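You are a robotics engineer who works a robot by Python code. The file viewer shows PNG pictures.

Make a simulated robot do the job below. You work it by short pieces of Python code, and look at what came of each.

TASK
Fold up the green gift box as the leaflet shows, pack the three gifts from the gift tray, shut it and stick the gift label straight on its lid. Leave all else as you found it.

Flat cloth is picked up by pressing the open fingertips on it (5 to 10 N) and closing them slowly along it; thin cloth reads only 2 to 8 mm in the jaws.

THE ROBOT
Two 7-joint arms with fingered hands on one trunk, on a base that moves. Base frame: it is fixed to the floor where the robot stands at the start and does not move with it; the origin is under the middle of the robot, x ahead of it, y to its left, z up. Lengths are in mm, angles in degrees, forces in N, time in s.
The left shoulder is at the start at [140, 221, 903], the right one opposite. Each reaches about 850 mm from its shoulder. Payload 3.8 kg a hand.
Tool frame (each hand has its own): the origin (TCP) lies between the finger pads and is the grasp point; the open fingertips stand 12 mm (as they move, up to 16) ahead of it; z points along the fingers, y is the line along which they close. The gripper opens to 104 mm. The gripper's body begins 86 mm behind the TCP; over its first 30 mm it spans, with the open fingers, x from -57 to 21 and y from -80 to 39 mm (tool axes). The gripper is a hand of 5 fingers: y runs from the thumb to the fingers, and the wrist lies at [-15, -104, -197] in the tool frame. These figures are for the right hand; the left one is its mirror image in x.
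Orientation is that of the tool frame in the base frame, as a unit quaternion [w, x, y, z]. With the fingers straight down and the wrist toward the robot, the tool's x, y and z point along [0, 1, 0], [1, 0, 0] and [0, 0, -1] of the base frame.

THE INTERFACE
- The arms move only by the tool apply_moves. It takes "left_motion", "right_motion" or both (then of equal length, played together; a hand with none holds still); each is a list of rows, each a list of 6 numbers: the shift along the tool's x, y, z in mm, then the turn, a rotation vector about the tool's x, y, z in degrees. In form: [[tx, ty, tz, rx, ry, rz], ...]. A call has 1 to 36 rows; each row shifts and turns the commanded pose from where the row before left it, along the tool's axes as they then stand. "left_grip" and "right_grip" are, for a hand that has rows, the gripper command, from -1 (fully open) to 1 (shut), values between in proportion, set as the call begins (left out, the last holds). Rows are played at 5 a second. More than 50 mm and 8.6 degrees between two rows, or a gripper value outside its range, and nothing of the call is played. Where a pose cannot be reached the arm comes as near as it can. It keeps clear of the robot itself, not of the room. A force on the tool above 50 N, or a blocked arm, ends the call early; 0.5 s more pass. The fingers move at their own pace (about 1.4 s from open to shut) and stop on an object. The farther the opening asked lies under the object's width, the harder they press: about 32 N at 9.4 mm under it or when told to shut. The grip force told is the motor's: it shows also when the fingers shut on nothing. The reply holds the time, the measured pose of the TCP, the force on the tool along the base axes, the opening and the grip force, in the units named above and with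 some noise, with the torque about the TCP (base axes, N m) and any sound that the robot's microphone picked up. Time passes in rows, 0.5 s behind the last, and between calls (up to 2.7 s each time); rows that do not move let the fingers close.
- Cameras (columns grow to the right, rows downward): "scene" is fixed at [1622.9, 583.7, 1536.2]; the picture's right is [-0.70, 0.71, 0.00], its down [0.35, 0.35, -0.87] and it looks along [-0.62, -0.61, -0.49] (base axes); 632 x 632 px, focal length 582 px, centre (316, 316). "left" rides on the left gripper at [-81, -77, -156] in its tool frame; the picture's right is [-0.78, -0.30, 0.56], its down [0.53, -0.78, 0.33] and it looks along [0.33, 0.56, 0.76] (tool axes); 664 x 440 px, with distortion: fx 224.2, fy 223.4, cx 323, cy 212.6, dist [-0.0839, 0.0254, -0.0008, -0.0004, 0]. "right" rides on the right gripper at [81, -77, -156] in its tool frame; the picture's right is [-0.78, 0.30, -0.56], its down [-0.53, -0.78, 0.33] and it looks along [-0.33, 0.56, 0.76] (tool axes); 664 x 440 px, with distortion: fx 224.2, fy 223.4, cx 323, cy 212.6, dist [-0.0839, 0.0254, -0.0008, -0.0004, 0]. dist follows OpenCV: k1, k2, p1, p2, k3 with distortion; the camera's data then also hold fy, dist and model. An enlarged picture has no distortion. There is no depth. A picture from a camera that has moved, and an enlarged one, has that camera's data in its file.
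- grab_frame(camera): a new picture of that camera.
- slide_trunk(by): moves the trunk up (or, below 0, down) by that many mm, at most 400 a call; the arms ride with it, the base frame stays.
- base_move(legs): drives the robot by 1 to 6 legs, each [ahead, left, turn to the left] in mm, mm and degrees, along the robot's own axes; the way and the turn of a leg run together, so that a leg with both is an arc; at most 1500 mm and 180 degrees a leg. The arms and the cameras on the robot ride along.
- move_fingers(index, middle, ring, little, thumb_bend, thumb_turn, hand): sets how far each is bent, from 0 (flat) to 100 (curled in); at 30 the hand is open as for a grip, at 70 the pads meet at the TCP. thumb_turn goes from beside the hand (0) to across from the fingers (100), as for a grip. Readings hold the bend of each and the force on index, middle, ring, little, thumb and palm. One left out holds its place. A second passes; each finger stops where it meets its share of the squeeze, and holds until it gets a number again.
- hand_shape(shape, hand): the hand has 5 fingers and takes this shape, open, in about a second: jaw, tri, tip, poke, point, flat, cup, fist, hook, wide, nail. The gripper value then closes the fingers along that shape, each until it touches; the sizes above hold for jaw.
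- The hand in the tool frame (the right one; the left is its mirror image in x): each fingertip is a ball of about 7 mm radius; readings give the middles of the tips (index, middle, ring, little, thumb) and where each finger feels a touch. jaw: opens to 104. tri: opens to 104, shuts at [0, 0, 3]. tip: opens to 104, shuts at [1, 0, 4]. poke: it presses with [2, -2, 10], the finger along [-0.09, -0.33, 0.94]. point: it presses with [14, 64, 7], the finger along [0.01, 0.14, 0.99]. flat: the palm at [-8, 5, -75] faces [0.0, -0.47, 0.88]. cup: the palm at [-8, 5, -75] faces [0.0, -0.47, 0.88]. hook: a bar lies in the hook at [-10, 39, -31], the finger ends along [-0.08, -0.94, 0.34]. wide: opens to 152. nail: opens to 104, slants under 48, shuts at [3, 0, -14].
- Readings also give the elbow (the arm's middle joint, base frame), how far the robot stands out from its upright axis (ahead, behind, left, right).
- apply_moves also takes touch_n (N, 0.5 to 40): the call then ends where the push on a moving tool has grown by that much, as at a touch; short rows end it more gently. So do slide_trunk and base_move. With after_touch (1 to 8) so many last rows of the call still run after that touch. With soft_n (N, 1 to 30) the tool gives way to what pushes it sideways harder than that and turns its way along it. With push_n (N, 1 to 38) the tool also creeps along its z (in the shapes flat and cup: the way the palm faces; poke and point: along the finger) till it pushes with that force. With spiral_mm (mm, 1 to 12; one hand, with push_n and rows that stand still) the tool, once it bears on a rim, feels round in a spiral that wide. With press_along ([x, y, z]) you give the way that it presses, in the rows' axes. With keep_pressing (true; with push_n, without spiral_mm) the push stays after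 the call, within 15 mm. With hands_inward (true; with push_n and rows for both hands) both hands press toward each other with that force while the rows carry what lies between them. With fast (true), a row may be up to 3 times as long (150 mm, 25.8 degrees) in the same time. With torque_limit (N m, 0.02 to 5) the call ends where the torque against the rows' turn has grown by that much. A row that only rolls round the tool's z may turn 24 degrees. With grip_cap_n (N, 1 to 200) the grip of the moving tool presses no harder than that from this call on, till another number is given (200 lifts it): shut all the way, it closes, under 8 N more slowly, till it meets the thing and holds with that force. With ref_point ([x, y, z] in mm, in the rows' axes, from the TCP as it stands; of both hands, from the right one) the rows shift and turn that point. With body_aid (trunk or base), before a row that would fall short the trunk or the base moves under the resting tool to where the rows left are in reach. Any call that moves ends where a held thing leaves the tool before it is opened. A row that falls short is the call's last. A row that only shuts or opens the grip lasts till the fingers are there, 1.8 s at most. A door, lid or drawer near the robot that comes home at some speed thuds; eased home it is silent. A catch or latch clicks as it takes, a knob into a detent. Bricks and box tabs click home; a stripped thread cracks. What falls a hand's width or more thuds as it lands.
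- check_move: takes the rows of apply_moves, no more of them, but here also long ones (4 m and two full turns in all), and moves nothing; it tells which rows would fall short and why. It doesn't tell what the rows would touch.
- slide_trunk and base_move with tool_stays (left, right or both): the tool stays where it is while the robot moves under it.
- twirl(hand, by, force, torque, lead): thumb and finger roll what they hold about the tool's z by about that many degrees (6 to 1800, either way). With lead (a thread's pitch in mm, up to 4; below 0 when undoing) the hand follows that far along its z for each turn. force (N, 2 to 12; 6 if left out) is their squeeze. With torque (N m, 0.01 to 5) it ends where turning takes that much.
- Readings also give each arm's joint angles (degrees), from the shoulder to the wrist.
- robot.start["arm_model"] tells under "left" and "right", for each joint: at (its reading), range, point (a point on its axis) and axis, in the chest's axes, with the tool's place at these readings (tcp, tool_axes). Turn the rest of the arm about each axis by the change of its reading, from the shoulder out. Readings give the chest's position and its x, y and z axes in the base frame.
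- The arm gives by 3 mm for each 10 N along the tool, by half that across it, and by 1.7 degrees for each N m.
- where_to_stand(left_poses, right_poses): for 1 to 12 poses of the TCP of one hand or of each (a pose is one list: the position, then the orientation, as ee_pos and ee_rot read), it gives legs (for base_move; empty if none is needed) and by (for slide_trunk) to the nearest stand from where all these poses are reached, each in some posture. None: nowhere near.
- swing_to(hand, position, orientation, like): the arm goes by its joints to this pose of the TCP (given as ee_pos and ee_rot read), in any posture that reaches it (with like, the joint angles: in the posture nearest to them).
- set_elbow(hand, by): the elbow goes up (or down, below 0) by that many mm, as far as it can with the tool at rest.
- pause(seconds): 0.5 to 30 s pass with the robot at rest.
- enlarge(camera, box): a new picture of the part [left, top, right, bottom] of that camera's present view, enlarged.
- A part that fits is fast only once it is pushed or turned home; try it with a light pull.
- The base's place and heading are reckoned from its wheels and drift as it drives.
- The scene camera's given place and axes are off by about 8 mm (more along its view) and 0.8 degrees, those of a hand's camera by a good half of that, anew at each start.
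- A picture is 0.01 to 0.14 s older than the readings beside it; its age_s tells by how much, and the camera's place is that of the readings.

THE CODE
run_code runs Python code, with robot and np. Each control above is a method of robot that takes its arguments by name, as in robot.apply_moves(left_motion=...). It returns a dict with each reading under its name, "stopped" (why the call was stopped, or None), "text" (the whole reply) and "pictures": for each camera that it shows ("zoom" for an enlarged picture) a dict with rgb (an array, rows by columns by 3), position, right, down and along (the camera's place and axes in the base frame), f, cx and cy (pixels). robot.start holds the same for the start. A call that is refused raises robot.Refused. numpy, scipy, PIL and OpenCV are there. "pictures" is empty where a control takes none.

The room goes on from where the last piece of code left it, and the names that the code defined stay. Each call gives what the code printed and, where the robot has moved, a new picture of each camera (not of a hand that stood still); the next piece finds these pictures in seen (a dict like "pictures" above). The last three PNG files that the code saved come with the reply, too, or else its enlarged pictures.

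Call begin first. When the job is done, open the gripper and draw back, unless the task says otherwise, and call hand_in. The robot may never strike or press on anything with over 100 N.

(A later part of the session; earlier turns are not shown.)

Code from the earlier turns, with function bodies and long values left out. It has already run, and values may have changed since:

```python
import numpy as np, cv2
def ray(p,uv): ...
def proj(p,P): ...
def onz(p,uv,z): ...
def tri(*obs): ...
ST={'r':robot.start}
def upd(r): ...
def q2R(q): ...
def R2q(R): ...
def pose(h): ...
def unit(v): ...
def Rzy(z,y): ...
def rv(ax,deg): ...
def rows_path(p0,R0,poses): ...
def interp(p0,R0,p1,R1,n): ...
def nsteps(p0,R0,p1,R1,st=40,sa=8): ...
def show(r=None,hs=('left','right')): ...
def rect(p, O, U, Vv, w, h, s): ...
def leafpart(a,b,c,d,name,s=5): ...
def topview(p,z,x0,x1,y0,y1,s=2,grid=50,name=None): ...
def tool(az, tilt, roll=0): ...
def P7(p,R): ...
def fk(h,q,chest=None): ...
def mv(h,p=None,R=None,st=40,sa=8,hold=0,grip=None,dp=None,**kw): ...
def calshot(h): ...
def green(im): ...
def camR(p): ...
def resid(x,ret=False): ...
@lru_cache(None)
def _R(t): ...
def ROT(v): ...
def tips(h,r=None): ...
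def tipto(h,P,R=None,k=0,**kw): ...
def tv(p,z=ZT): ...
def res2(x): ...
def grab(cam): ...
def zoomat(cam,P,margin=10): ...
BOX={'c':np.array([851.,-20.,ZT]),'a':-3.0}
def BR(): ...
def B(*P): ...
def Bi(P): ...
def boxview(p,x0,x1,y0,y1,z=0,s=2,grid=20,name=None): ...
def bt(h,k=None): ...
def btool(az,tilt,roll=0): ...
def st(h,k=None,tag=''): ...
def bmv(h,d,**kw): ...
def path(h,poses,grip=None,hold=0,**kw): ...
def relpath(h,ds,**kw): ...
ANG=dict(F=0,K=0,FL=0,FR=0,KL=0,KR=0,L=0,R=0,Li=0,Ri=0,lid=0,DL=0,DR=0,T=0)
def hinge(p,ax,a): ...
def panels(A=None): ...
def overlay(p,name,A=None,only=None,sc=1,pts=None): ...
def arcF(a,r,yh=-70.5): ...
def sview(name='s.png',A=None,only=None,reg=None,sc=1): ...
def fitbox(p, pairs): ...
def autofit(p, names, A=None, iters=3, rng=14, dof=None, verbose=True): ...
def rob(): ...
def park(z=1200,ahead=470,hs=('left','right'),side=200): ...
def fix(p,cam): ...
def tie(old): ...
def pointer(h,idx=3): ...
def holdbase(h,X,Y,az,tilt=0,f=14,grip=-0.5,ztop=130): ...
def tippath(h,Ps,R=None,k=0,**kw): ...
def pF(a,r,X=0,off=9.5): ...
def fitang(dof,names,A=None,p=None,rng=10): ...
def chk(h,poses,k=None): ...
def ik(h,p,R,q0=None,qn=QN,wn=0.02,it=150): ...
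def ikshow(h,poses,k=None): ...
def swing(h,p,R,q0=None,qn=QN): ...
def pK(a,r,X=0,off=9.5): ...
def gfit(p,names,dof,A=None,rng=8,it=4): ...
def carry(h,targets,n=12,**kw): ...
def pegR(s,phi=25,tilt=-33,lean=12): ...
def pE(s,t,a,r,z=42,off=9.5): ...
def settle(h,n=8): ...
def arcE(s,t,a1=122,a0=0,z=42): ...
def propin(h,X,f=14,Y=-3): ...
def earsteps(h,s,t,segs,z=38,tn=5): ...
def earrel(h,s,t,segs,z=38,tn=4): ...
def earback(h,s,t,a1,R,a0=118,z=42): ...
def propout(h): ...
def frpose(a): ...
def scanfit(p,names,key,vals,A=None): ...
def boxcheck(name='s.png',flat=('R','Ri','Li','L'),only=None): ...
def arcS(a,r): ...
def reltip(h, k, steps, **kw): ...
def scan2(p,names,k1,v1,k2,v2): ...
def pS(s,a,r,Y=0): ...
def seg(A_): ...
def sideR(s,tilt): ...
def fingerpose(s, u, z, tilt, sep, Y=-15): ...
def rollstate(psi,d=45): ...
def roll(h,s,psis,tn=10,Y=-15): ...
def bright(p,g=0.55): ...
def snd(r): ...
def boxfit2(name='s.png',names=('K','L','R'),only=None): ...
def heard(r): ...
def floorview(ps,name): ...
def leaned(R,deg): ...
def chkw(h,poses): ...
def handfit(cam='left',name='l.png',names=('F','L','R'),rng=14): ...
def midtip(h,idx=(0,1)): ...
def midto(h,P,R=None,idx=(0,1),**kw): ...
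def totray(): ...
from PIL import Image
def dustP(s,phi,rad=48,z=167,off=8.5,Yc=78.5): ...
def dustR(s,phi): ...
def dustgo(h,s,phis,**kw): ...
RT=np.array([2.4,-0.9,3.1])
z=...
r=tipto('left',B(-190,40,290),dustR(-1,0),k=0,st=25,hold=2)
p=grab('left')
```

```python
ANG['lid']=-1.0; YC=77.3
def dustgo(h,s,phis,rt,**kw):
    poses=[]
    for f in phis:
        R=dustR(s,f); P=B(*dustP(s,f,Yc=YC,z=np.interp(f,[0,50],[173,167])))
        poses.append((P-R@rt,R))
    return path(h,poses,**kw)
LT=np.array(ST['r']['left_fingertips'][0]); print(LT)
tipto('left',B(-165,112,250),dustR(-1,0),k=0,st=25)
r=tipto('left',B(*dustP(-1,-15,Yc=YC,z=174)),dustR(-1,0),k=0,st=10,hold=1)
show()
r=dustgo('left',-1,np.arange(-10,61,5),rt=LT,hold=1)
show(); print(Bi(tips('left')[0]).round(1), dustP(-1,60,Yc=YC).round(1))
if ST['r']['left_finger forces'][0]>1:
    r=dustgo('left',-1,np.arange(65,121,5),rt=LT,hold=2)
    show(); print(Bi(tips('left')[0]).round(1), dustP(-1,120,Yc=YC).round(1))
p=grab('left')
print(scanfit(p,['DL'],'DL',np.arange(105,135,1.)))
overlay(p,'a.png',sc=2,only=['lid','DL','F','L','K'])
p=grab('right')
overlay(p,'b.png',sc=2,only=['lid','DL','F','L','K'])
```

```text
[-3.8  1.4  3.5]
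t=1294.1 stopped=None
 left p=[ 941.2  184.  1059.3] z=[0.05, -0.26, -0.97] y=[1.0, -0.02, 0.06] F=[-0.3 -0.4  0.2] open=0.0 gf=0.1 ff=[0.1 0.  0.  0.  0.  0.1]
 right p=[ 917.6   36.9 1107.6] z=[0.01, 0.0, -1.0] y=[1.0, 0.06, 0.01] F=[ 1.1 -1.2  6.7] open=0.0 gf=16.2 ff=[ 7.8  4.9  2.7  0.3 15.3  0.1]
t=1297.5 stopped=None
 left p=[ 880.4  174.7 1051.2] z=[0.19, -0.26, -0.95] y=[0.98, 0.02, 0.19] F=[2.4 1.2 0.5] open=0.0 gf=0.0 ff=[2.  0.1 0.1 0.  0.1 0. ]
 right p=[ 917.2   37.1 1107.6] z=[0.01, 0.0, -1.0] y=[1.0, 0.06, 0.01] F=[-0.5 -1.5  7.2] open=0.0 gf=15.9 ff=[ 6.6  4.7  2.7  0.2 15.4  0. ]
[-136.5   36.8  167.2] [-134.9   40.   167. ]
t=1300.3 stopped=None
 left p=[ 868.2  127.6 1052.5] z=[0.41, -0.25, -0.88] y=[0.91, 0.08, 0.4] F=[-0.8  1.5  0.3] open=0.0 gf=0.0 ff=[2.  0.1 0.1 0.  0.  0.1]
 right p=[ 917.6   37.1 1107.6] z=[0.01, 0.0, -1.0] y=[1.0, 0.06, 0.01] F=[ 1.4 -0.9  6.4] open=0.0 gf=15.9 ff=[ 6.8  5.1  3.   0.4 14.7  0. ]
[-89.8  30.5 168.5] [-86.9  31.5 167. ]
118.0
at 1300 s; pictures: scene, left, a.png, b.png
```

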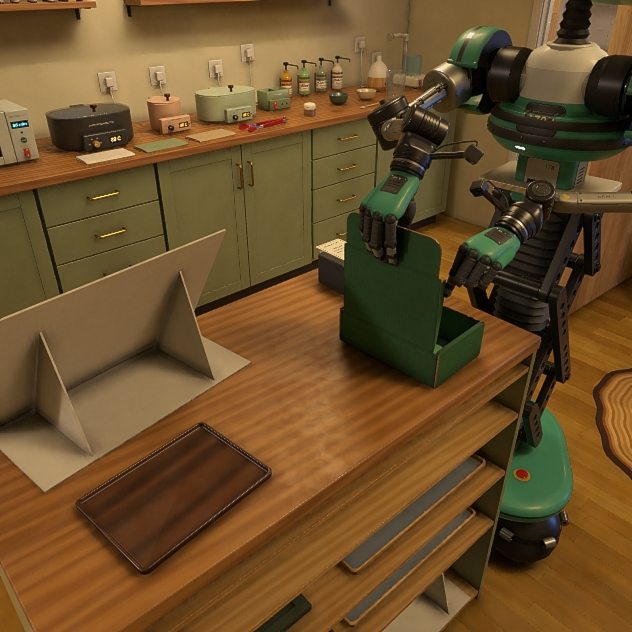

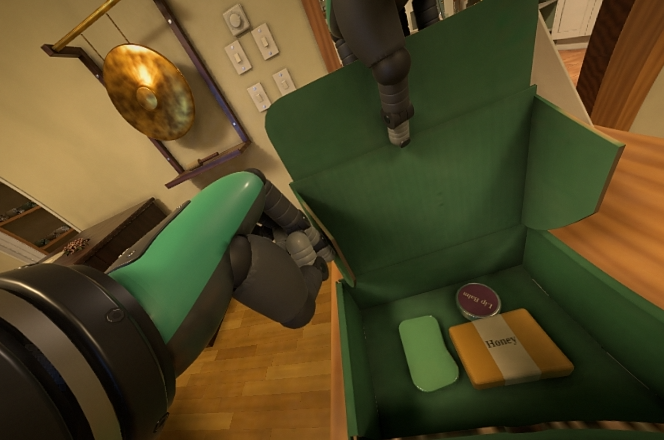

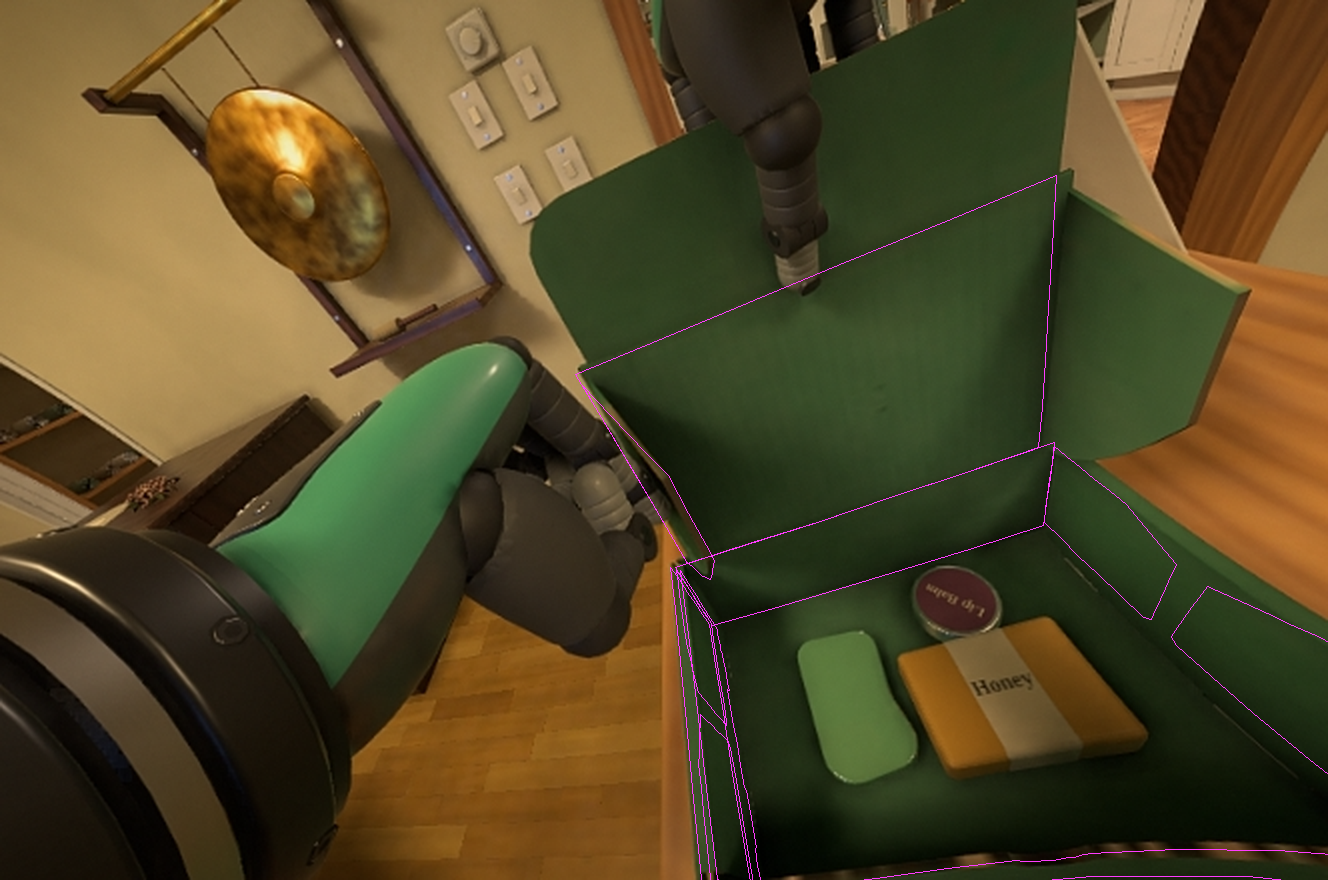

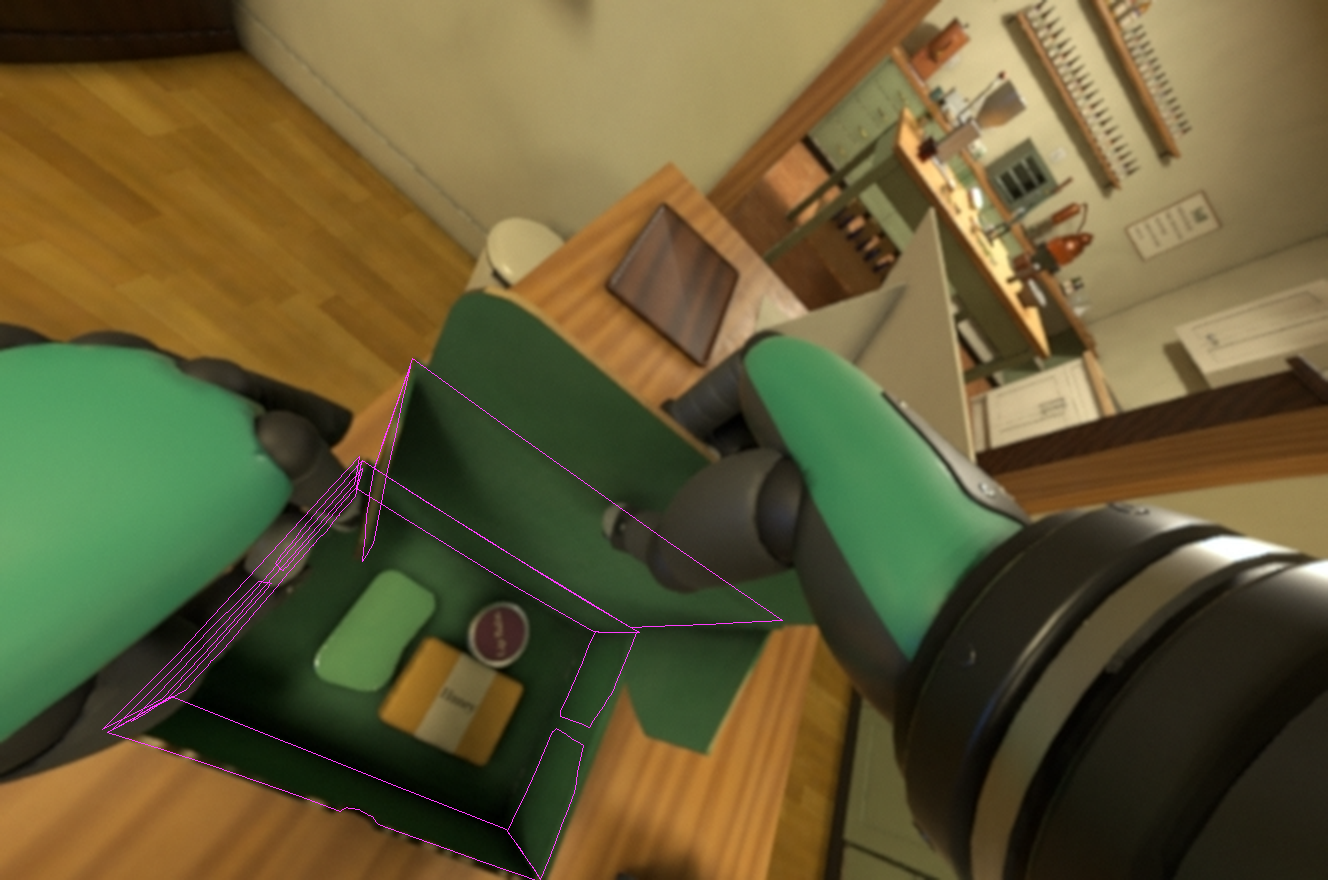

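```python
r=dustgo('left',-1,[124,128,132,134],rt=LT,hold=5)
show(hs=('left',)); print(Bi(tips('left')[0]).round(1))
r=dustgo('left',-1,np.arange(128,64,-6),rt=LT,hold=4)
z=zoomat('right',np.array([B(-60,0,60),B(-150,80,60),B(-60,80,215),B(-150,0,215),B(-110,-75,73)]))
print(scanfit(z,['DL'],'DL',np.arange(70,110,0.5)))
overlay(z,'a.png',sc=2,only=['lid','DL','F','L','K'])
z=zoomat('left',np.array([B(-60,0,60),B(-150,80,60),B(-60,80,215),B(-150,0,215),B(-110,-75,73)]))
print(scanfit(z,['DL'],'DL',np.arange(70,110,0.5)))
Image.fromarray(z['rgb']).resize((1328,880)).save('b.png')
```

```text
t=1302.3 stopped=None
 left p=[ 873.7  115.6 1048.3] z=[0.42, -0.25, -0.88] y=[0.91, 0.08, 0.41] F=[-1.2  1.8 -0.7] open=0.0 gf=0.1 ff=[2.3 0.  0.1 0.1 0.  0. ]
[-77.7  35.  163.8]
92.5
93.5
at 1305 s; pictures: scene, left, a.png, b.png
```

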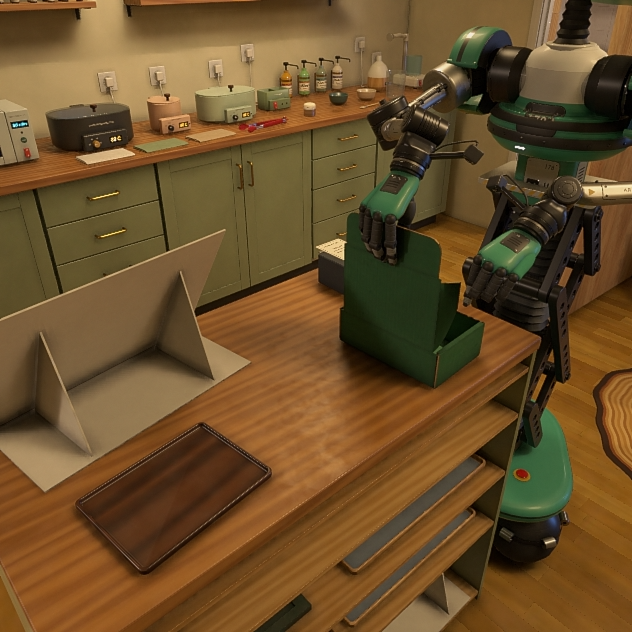

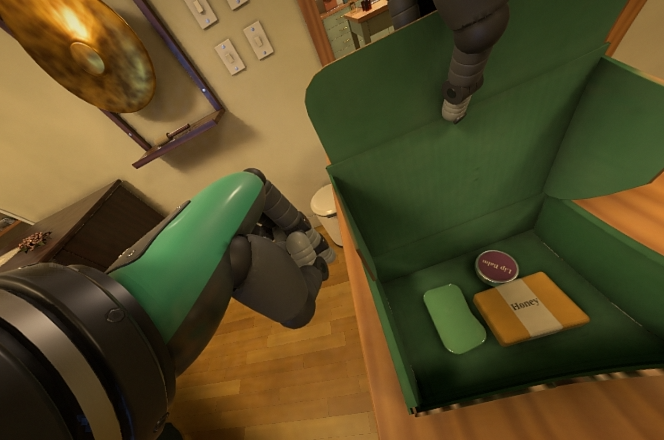

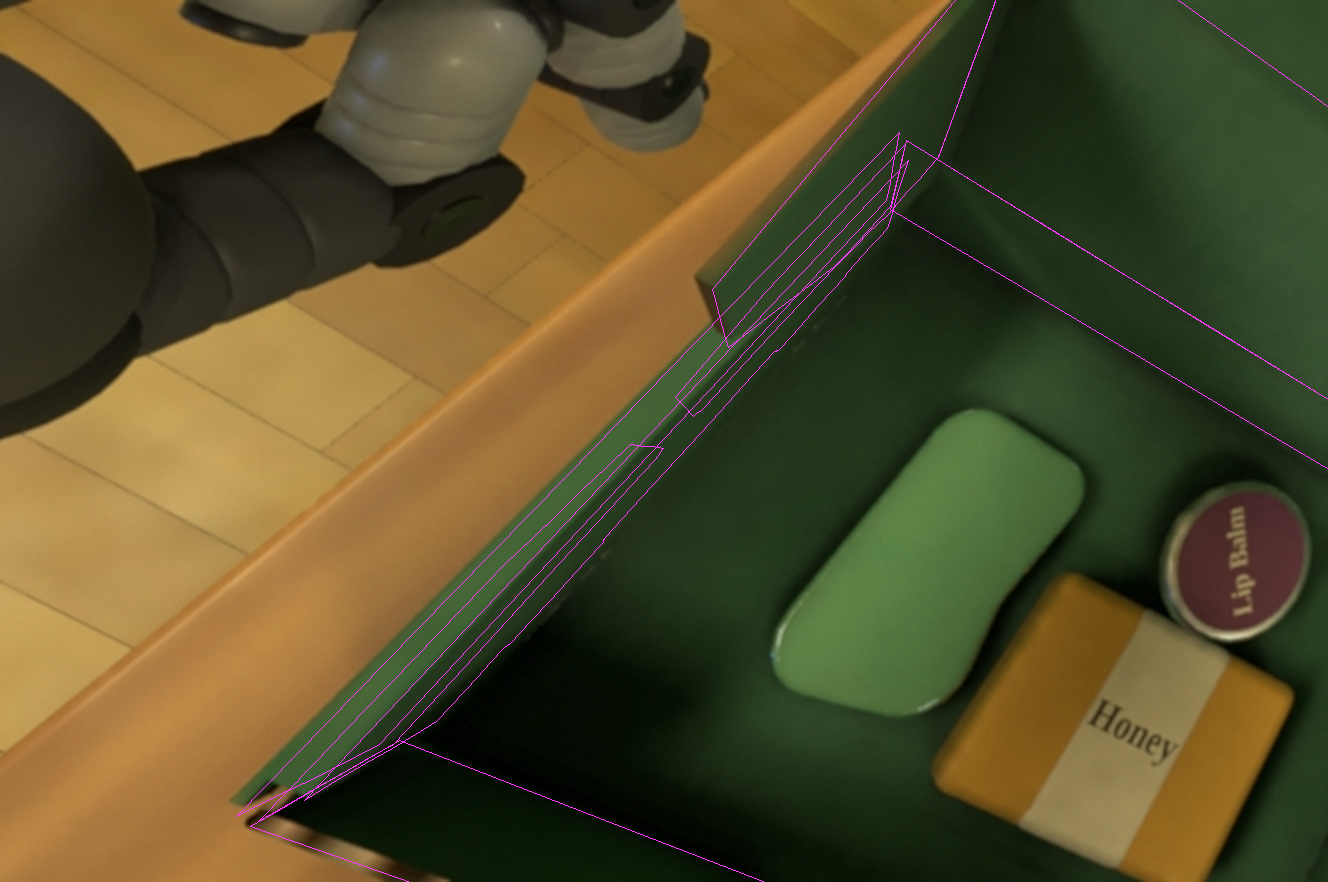

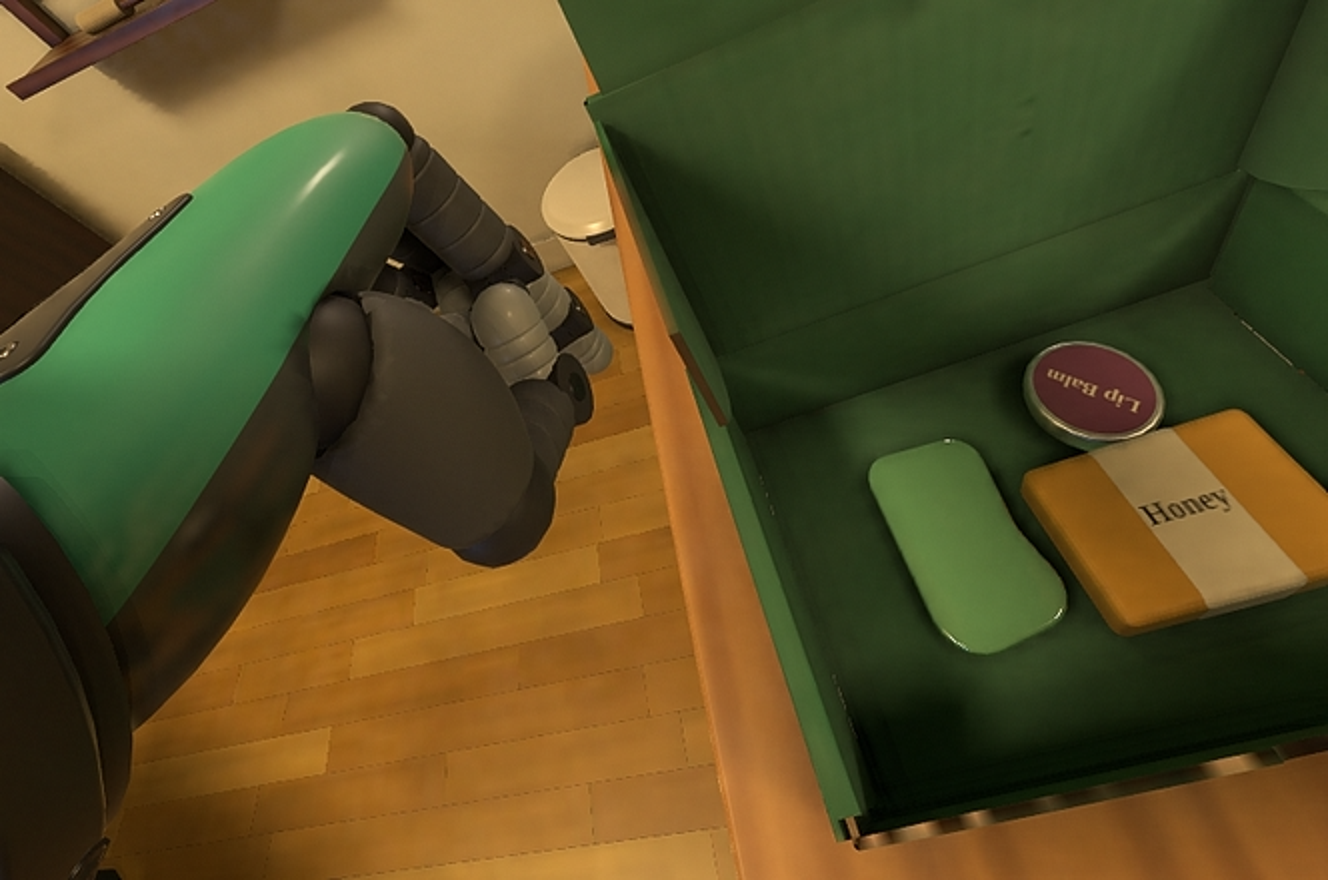

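```python
ANG['DL']=93
r=tipto('left',B(-175,30,175),dustR(-1,60),k=0,st=15)
print(chkw('left',[(B(-250,10,190),btool(50,30))]))
r=mv('left',B(-250,10,190),btool(50,30),st=20,hold=1)
r=robot.apply_moves(right_motion=[[0,0,0,0,0,0]]*4,right_grip=0.6);upd(r)
P,R=pose('right'); print(Bi(P))
r=mv('right',dp=np.array([0,0,266+BOX['c'][2]-P[2]]),st=10,hold=2)
r=robot.apply_moves(right_motion=[[0,0,0,0,0,0]]*5,right_grip=1,grip_cap_n=14);upd(r)
show(); print(np.round([Bi(t) for t in tips('right')],1))
handfit(names=('F','L','K'),rng=10)
p=grab('left')
print(scanfit(p,['DL','lid'],'lid',np.arange(-8,8,0.5)), scanfit(p,['T'],'T',np.arange(-10,20,1.)))
overlay(p,'a.png',sc=2,only=['lid','DR','DL','T','F','L','K'])
sview('b.png',only=['lid','T','DR','DL','K','L'])
```

```text
every row is in reach
True
[ -2.   79.6 220.9]
t=1314.0 stopped=None
 left p=[ 858.   286.1 1070.9] z=[0.37, -0.33, -0.87] y=[0.65, -0.58, 0.5] F=[ 0.2  0.3 -0.9] open=0.0 gf=0.0 ff=[0.  0.  0.1 0.  0.1 0.1]
 right p=[ 916.7   36.2 1147.6] z=[0.0, 0.0, -1.0] y=[1.0, 0.06, 0.0] F=[ 0.5 -0.4  0. ] open=0.1 gf=14.1 ff=[ 7.8  2.7  3.   0.1 13.2  0.1]
[[ -8.7  83.9 261.7]
 [  9.2  84.5 261.5]
 [ 25.1  83.2 264.1]
 [ 40.4  84.8 277.5]
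 [ -2.1  69.9 263.2]]
fit [834.9  37.1 -93.1] n 148 med 0.67
0.0 2.0
at 1314 s; pictures: scene, right, left, l.png, a.png, b.png
```

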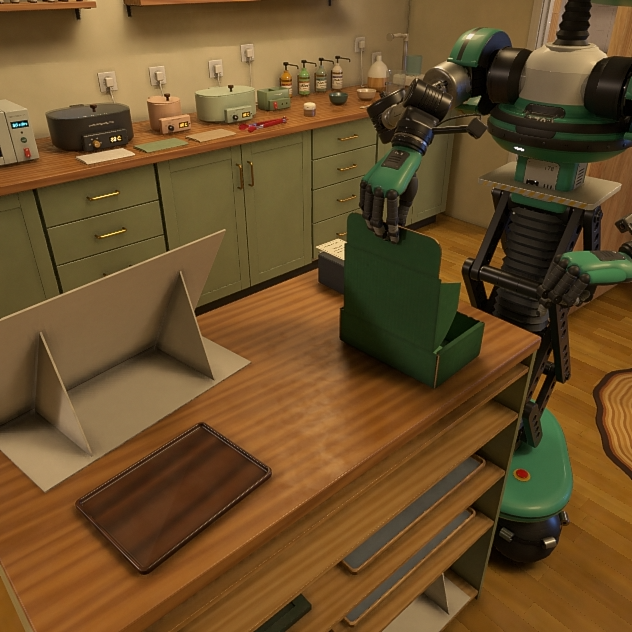

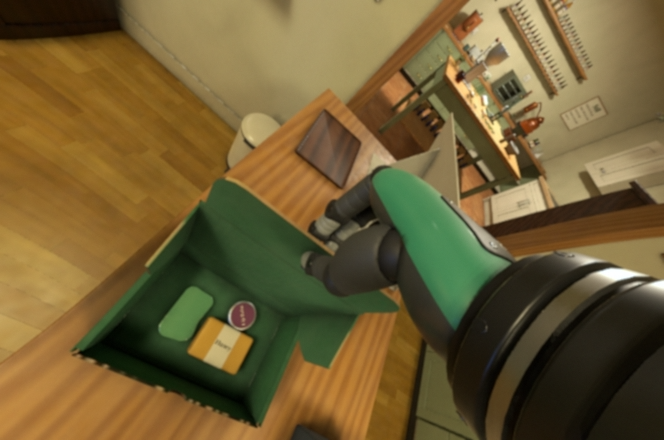

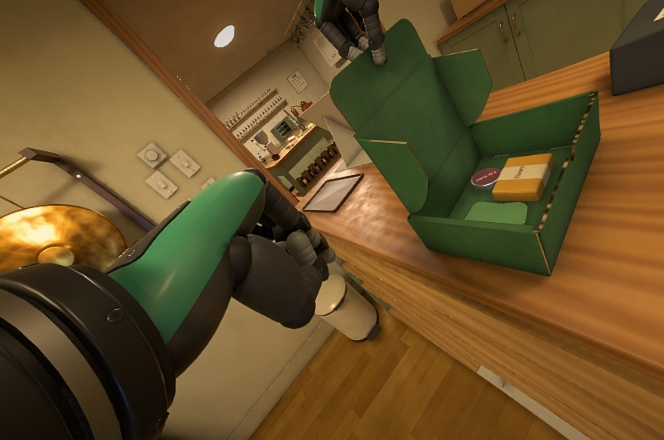

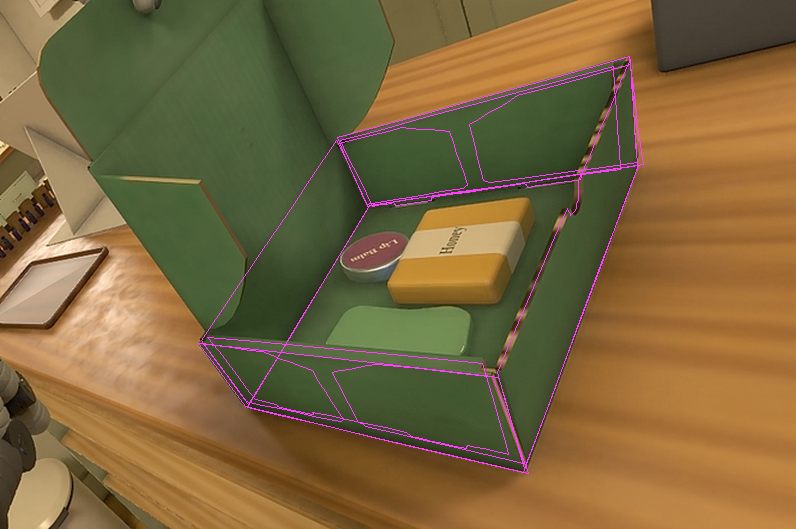

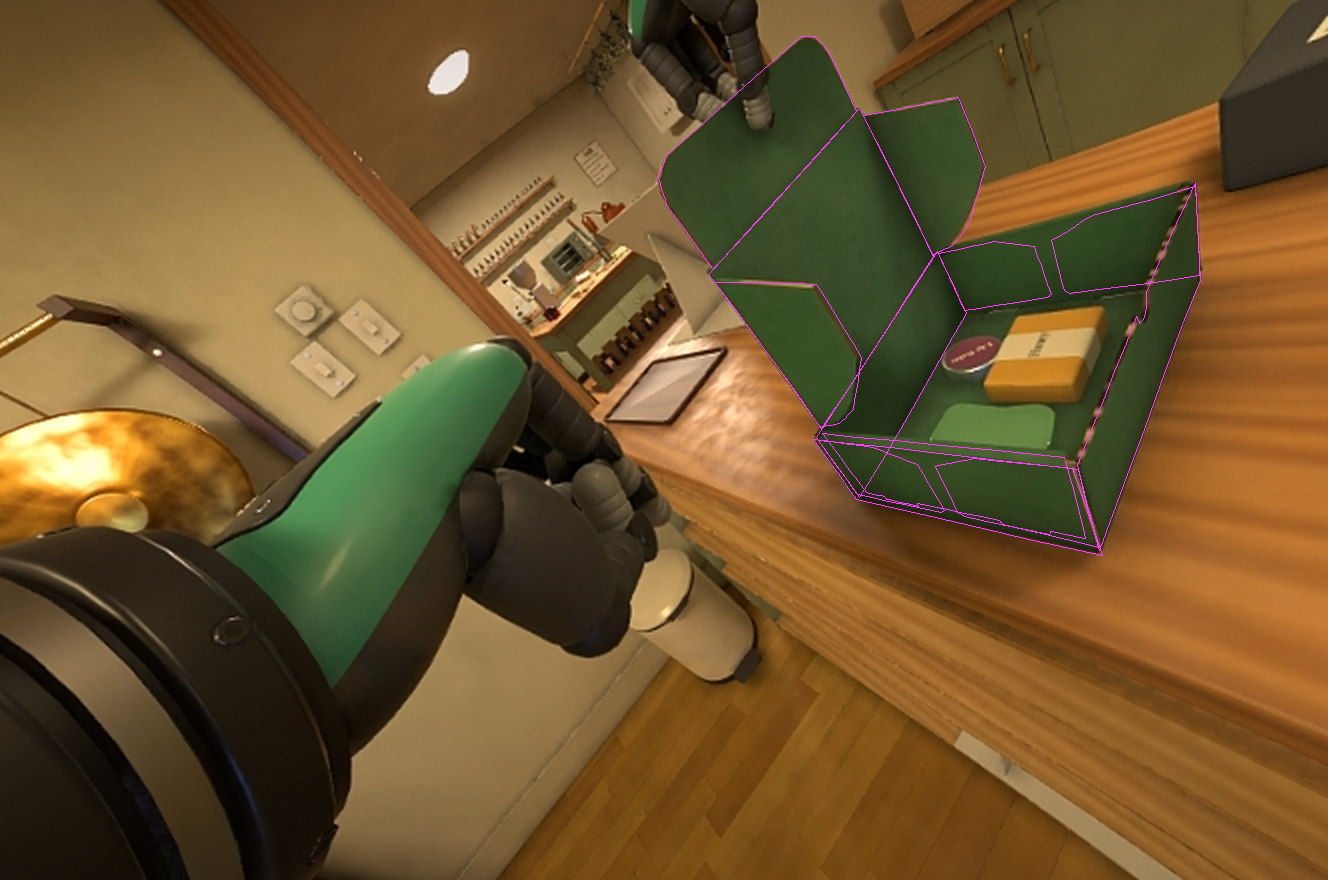

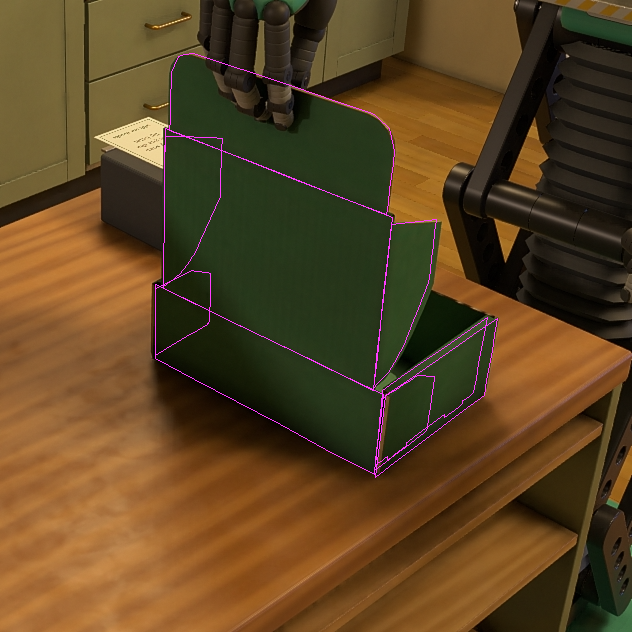

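```python
T_=tips('right'); Pm=((T_[0]+T_[1])/2+T_[4])/2; print(Bi(Pm))
P0,R0=pose('right'); rel=R0.T@(Pm-P0)
XA=BR()@np.array([1.,0,0])
Cw=B(Bi(Pm)[0],Bi(Pm)[1]+0.5,213.2)
def tuckpose(f,hr=None):
    if hr is None: hr=np.interp(f,[0,15,50,100],[0,22,52,80])
    P=Cw+rv(XA,f)@(Pm-Cw); R=rv(XA,hr)@R0
    return (P-R@rel,R)
print(chkw('right',[tuckpose(f) for f in range(10,101,10)]))
def lidfit(cam='left',name='a.png',lids=None,ts=None,reg=None):
    z=zoomat(cam,np.array([B(-115,-110,0),B(115,-110,0),B(-115,80,0),B(-105,80,230),B(105,80,230),B(105,-90,150)]) if reg is None else np.array([B(*q) for q in reg]))
    if lids is not None: ANG['lid']=scanfit(z,['DL','lid'],'lid',lids)
    if ts is not None: ANG['T']=scanfit(z,['T'],'T',ts)
    zz=dict(z); 
    overlay(z,name,sc=2,only=['lid','DR','DL','T','F','L','K'])
    print('lid',ANG['lid'],'T',ANG['T'])
    return z
r=path('right',[tuckpose(f) for f in np.arange(4,51,4)],hold=2)
show(hs=('right',))
z=lidfit(lids=np.arange(-10,20,1.),ts=np.arange(20,70,1.))
```

```text
[ -2.4  79.7 262.4]
every row is in reach
True
t=1316.9 stopped=None
 right p=[ 873.3   41.  1140.7] z=[0.77, -0.04, -0.63] y=[0.63, 0.08, 0.77] F=[-1.8  0.9  8.7] open=0.1 gf=13.7 ff=[ 8.9  2.4  3.6  2.9 14.6  0.1]
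lid 1.0 T 35.0
at 1317 s; pictures: scene, right, a.png
```

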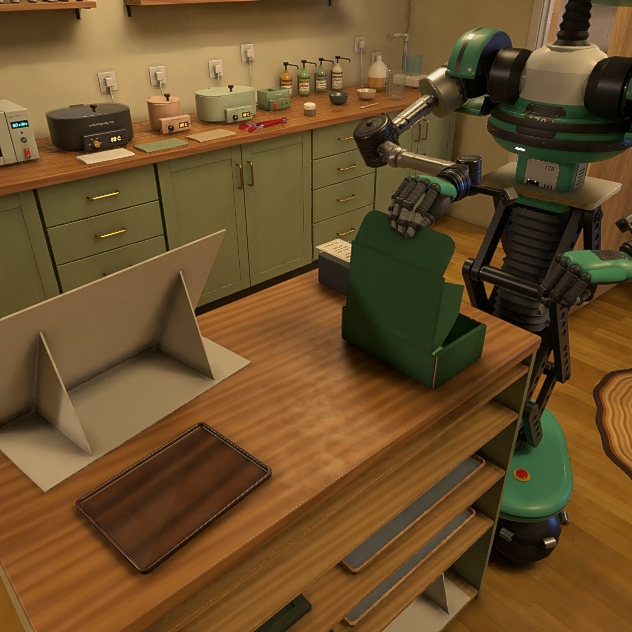

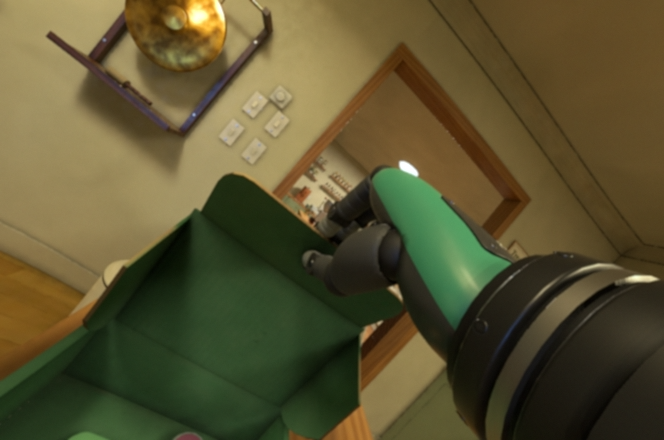

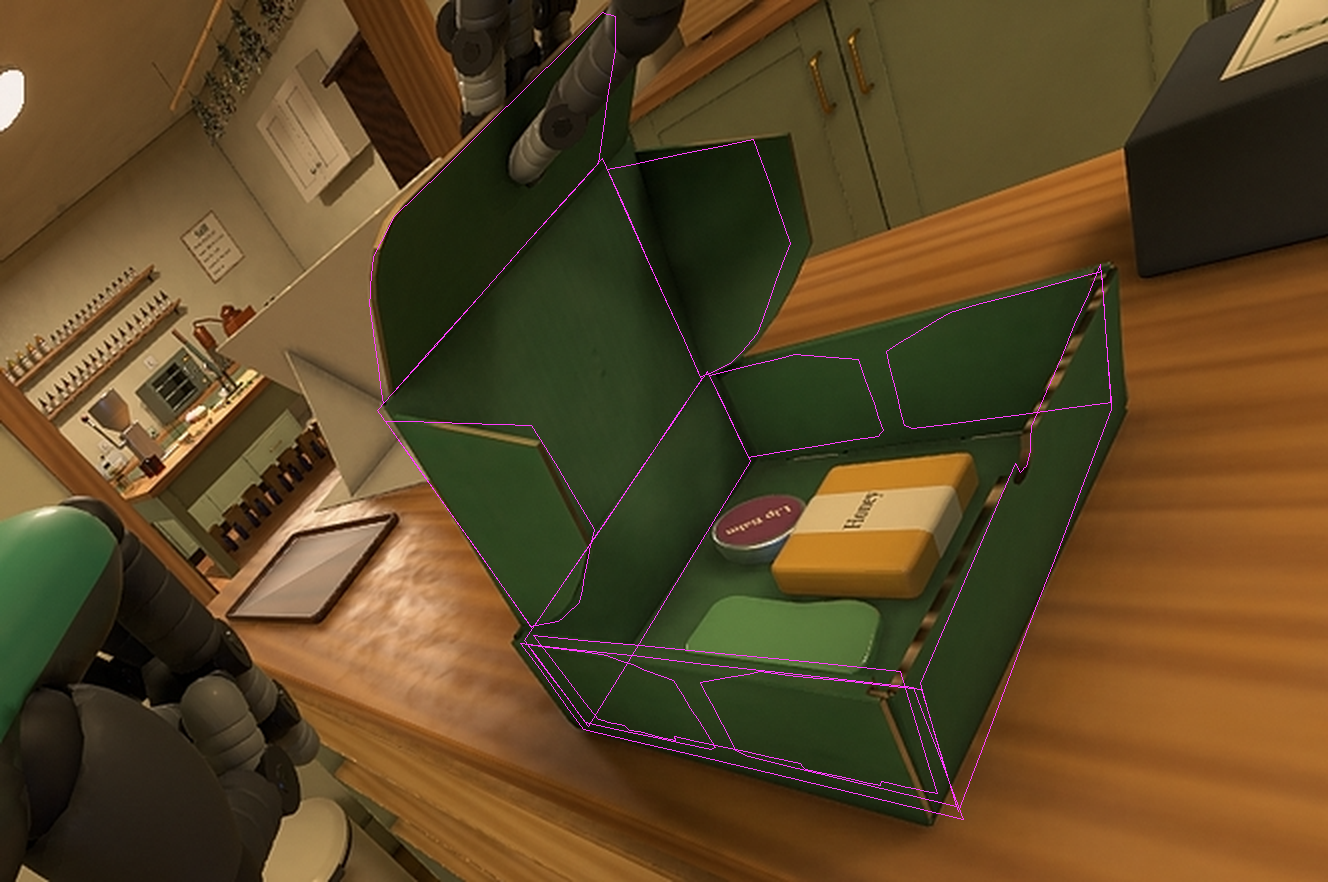

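```python
handfit(names=('F','L','K'),rng=16)
z=lidfit(lids=np.arange(-10,20,0.5),ts=np.arange(20,70,1.))
T_=tips('right'); Pm=((T_[0]+T_[1])/2+T_[4])/2; print(Bi(Pm)); print(np.round([Bi(t) for t in T_],1))
PN=panels(ANG); print(np.round(PN['T'],1)[[0,3]])
```

```text
fit [835.5  40.4 -95.9] n 153 med 0.66
lid 5.0 T 30.0
[ -2.3  39.6 255.4]
[[ -9.4  44.9 258.9]
 [  6.3  44.5 260.3]
 [ 23.   42.7 262.2]
 [ 38.3  35.5 272.2]
 [ -3.   34.4 251.2]]
[[-99.   64.6 212.9]
 [-79.   27.1 268.5]]
at 1317 s; pictures: l.png, a.png
```

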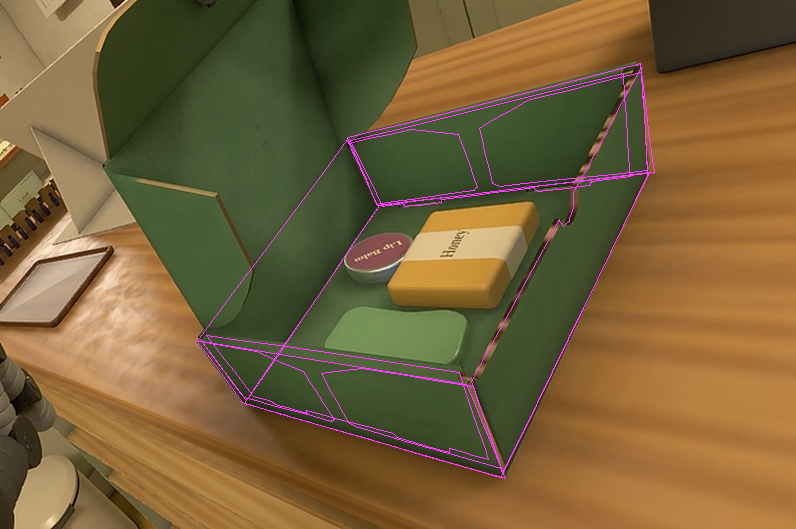

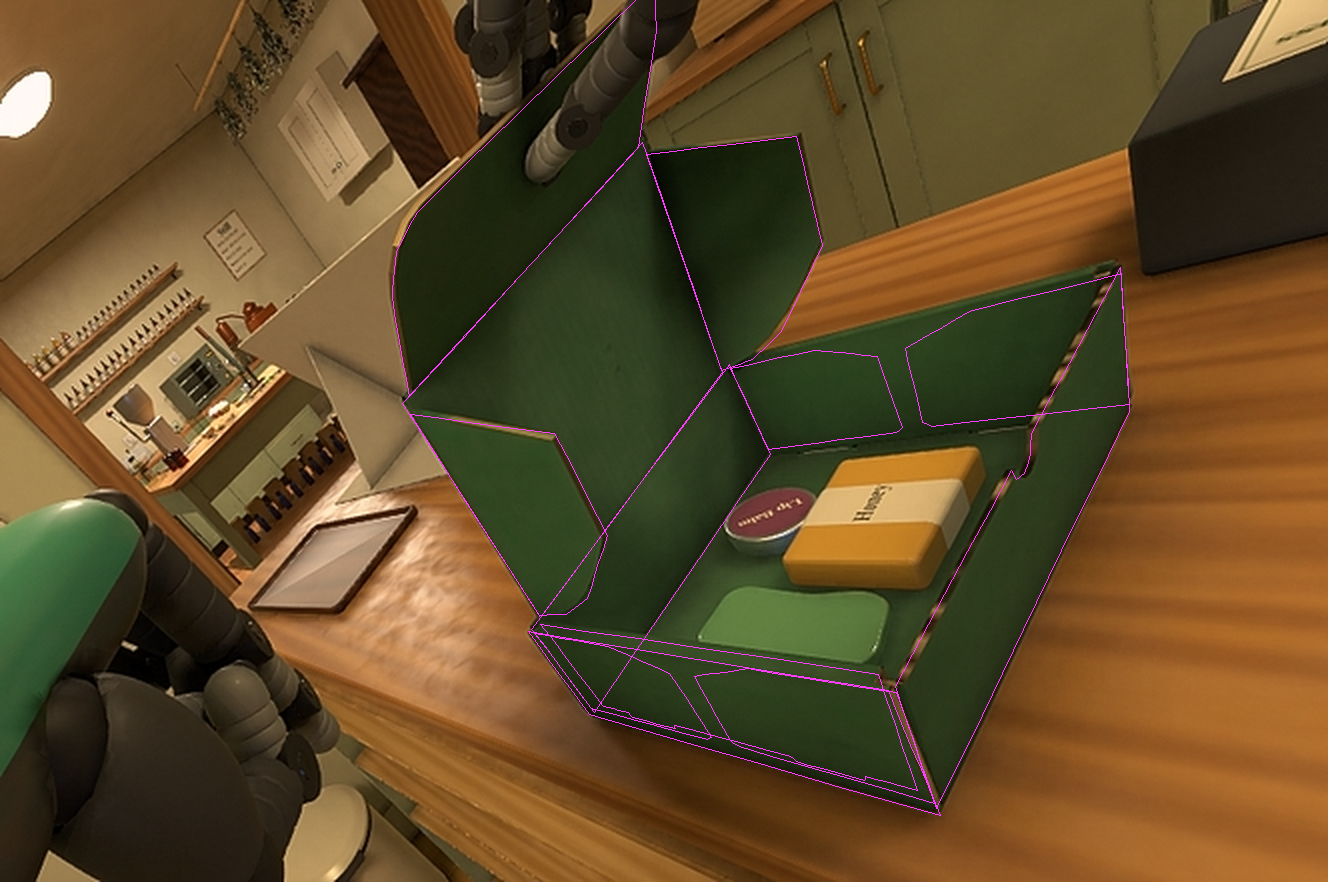

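```python
P1,R1=pose('right'); rel=R1.T@(Pm-P1)
XA=BR()@np.array([1.,0,0])
def tuckpose(f,lid=3):
    a=np.radians(lid-1); C=np.array([74.5-141.8*np.sin(a),71.5+141.8*np.cos(a)])
    b=a+np.radians(f); q=C+49*np.array([-np.sin(b),np.cos(b)])+1.5*np.array([np.cos(b),np.sin(b)])
    hr=np.interp(f,[50,100],[0,32])
    R=rv(XA,hr)@R1
    return (B(-2.3,q[0],q[1])-R@rel,R)
print(Bi(tuckpose(50)[0]),Bi(P1))
r=path('right',[tuckpose(f) for f in np.arange(52,93,4)],hold=2)
show(hs=('right',)); print(ST['r']['right_joint angles'],ST['r']['right_elbow'])
handfit(names=('F','L','K'),rng=16)
z=lidfit(lids=np.arange(-10,20,0.5),ts=np.arange(60,110,1.))
T_=tips('right'); print(Bi(((T_[0]+T_[1])/2+T_[4])/2))
```

```text
[ -4.5  29.8 247.4] [ -4.5  37.6 258.3]
t=1319.9 stopped=None
 right p=[ 856.    43.3 1092. ] z=[0.98, -0.06, -0.2] y=[0.21, 0.12, 0.97] F=[-0.9  0.4  8.3] open=0.1 gf=14.1 ff=[13.9  5.8  2.5  0.1 13.2  0.1]
[51.7, 20.0, -92.0, 86.1, -66.7, -79.6, 105.7] [520.5, -258.0, 1145.1]
fit [835.5  40.3 -95.9] n 154 med 0.56
lid 3.5 T 94.0
[ -2.9  23.9 207.7]
at 1320 s; pictures: scene, right, l.png, a.png
```

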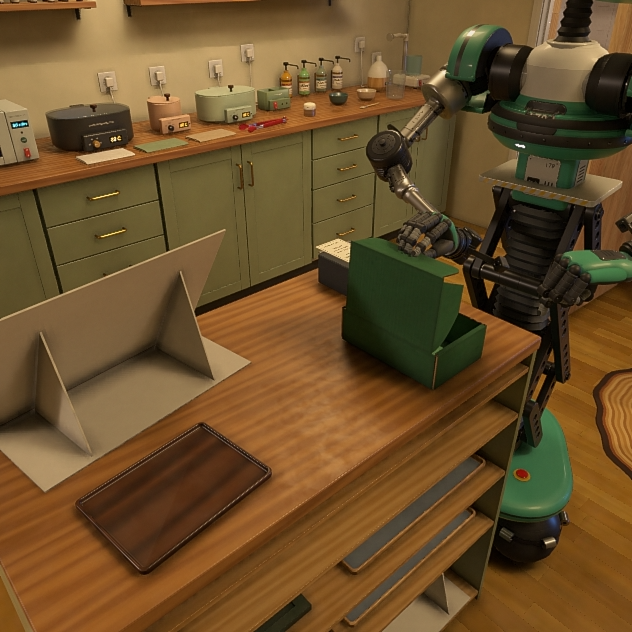

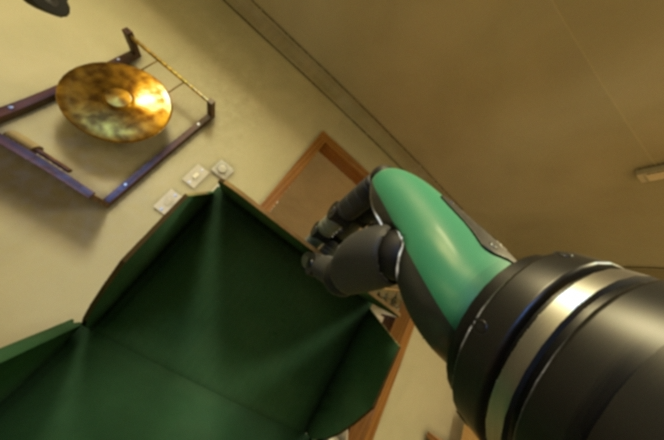

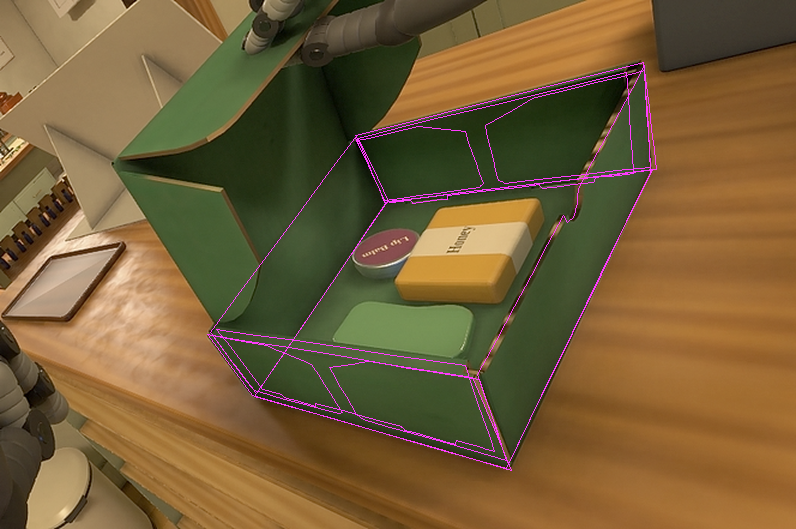

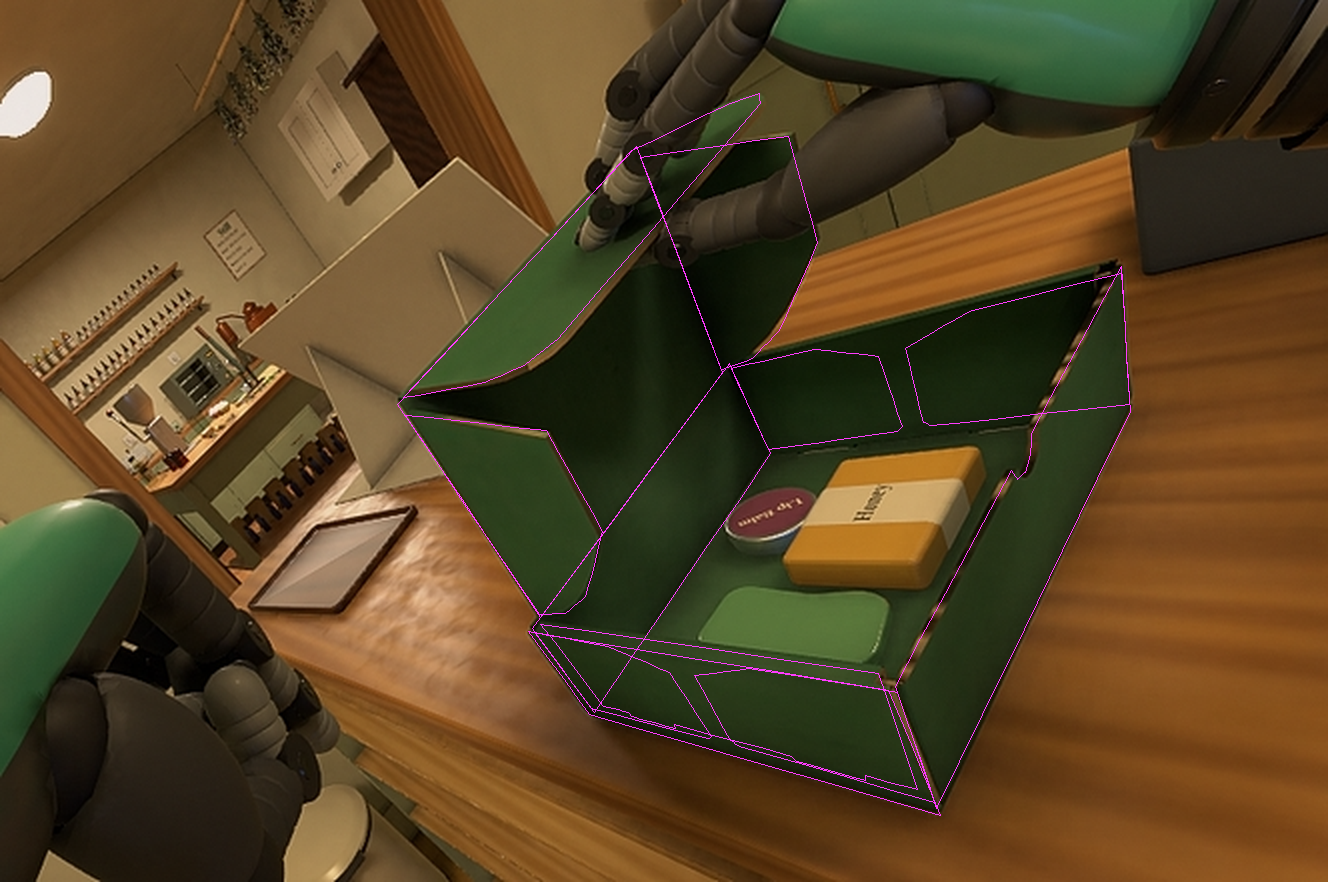

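```python
print(ST['r']['right_bend'])
r=robot.move_fingers(hand='right',thumb_bend=50);upd(r)
r=robot.pause(seconds=1);upd(r)
show(hs=('right',)); print(np.round([Bi(t) for t in tips('right')],1))
z=lidfit(lids=np.arange(-10,20,0.5),ts=np.arange(60,110,1.),name='b.png')
```

```text
[68.0, 70.0, 71.0, 72.0, 69.0, 100.0]
t=1322.1 stopped=None
 right p=[ 854.9   42.1 1089.5] z=[0.97, -0.06, -0.22] y=[0.22, 0.12, 0.97] F=[-1.2  0.5  3.7] open=26.8 gf=2.4 ff=[2.2 0.8 0.5 0.  0.  0. ]
[[ -9.5  26.7 212.9]
 [  6.8  24.9 213.8]
 [ 24.   22.9 212.6]
 [ 37.1   9.9 216.9]
 [  2.6  14.5 175.3]]
lid 1.5 T 102.0
at 1322 s; pictures: scene, right, b.png
```

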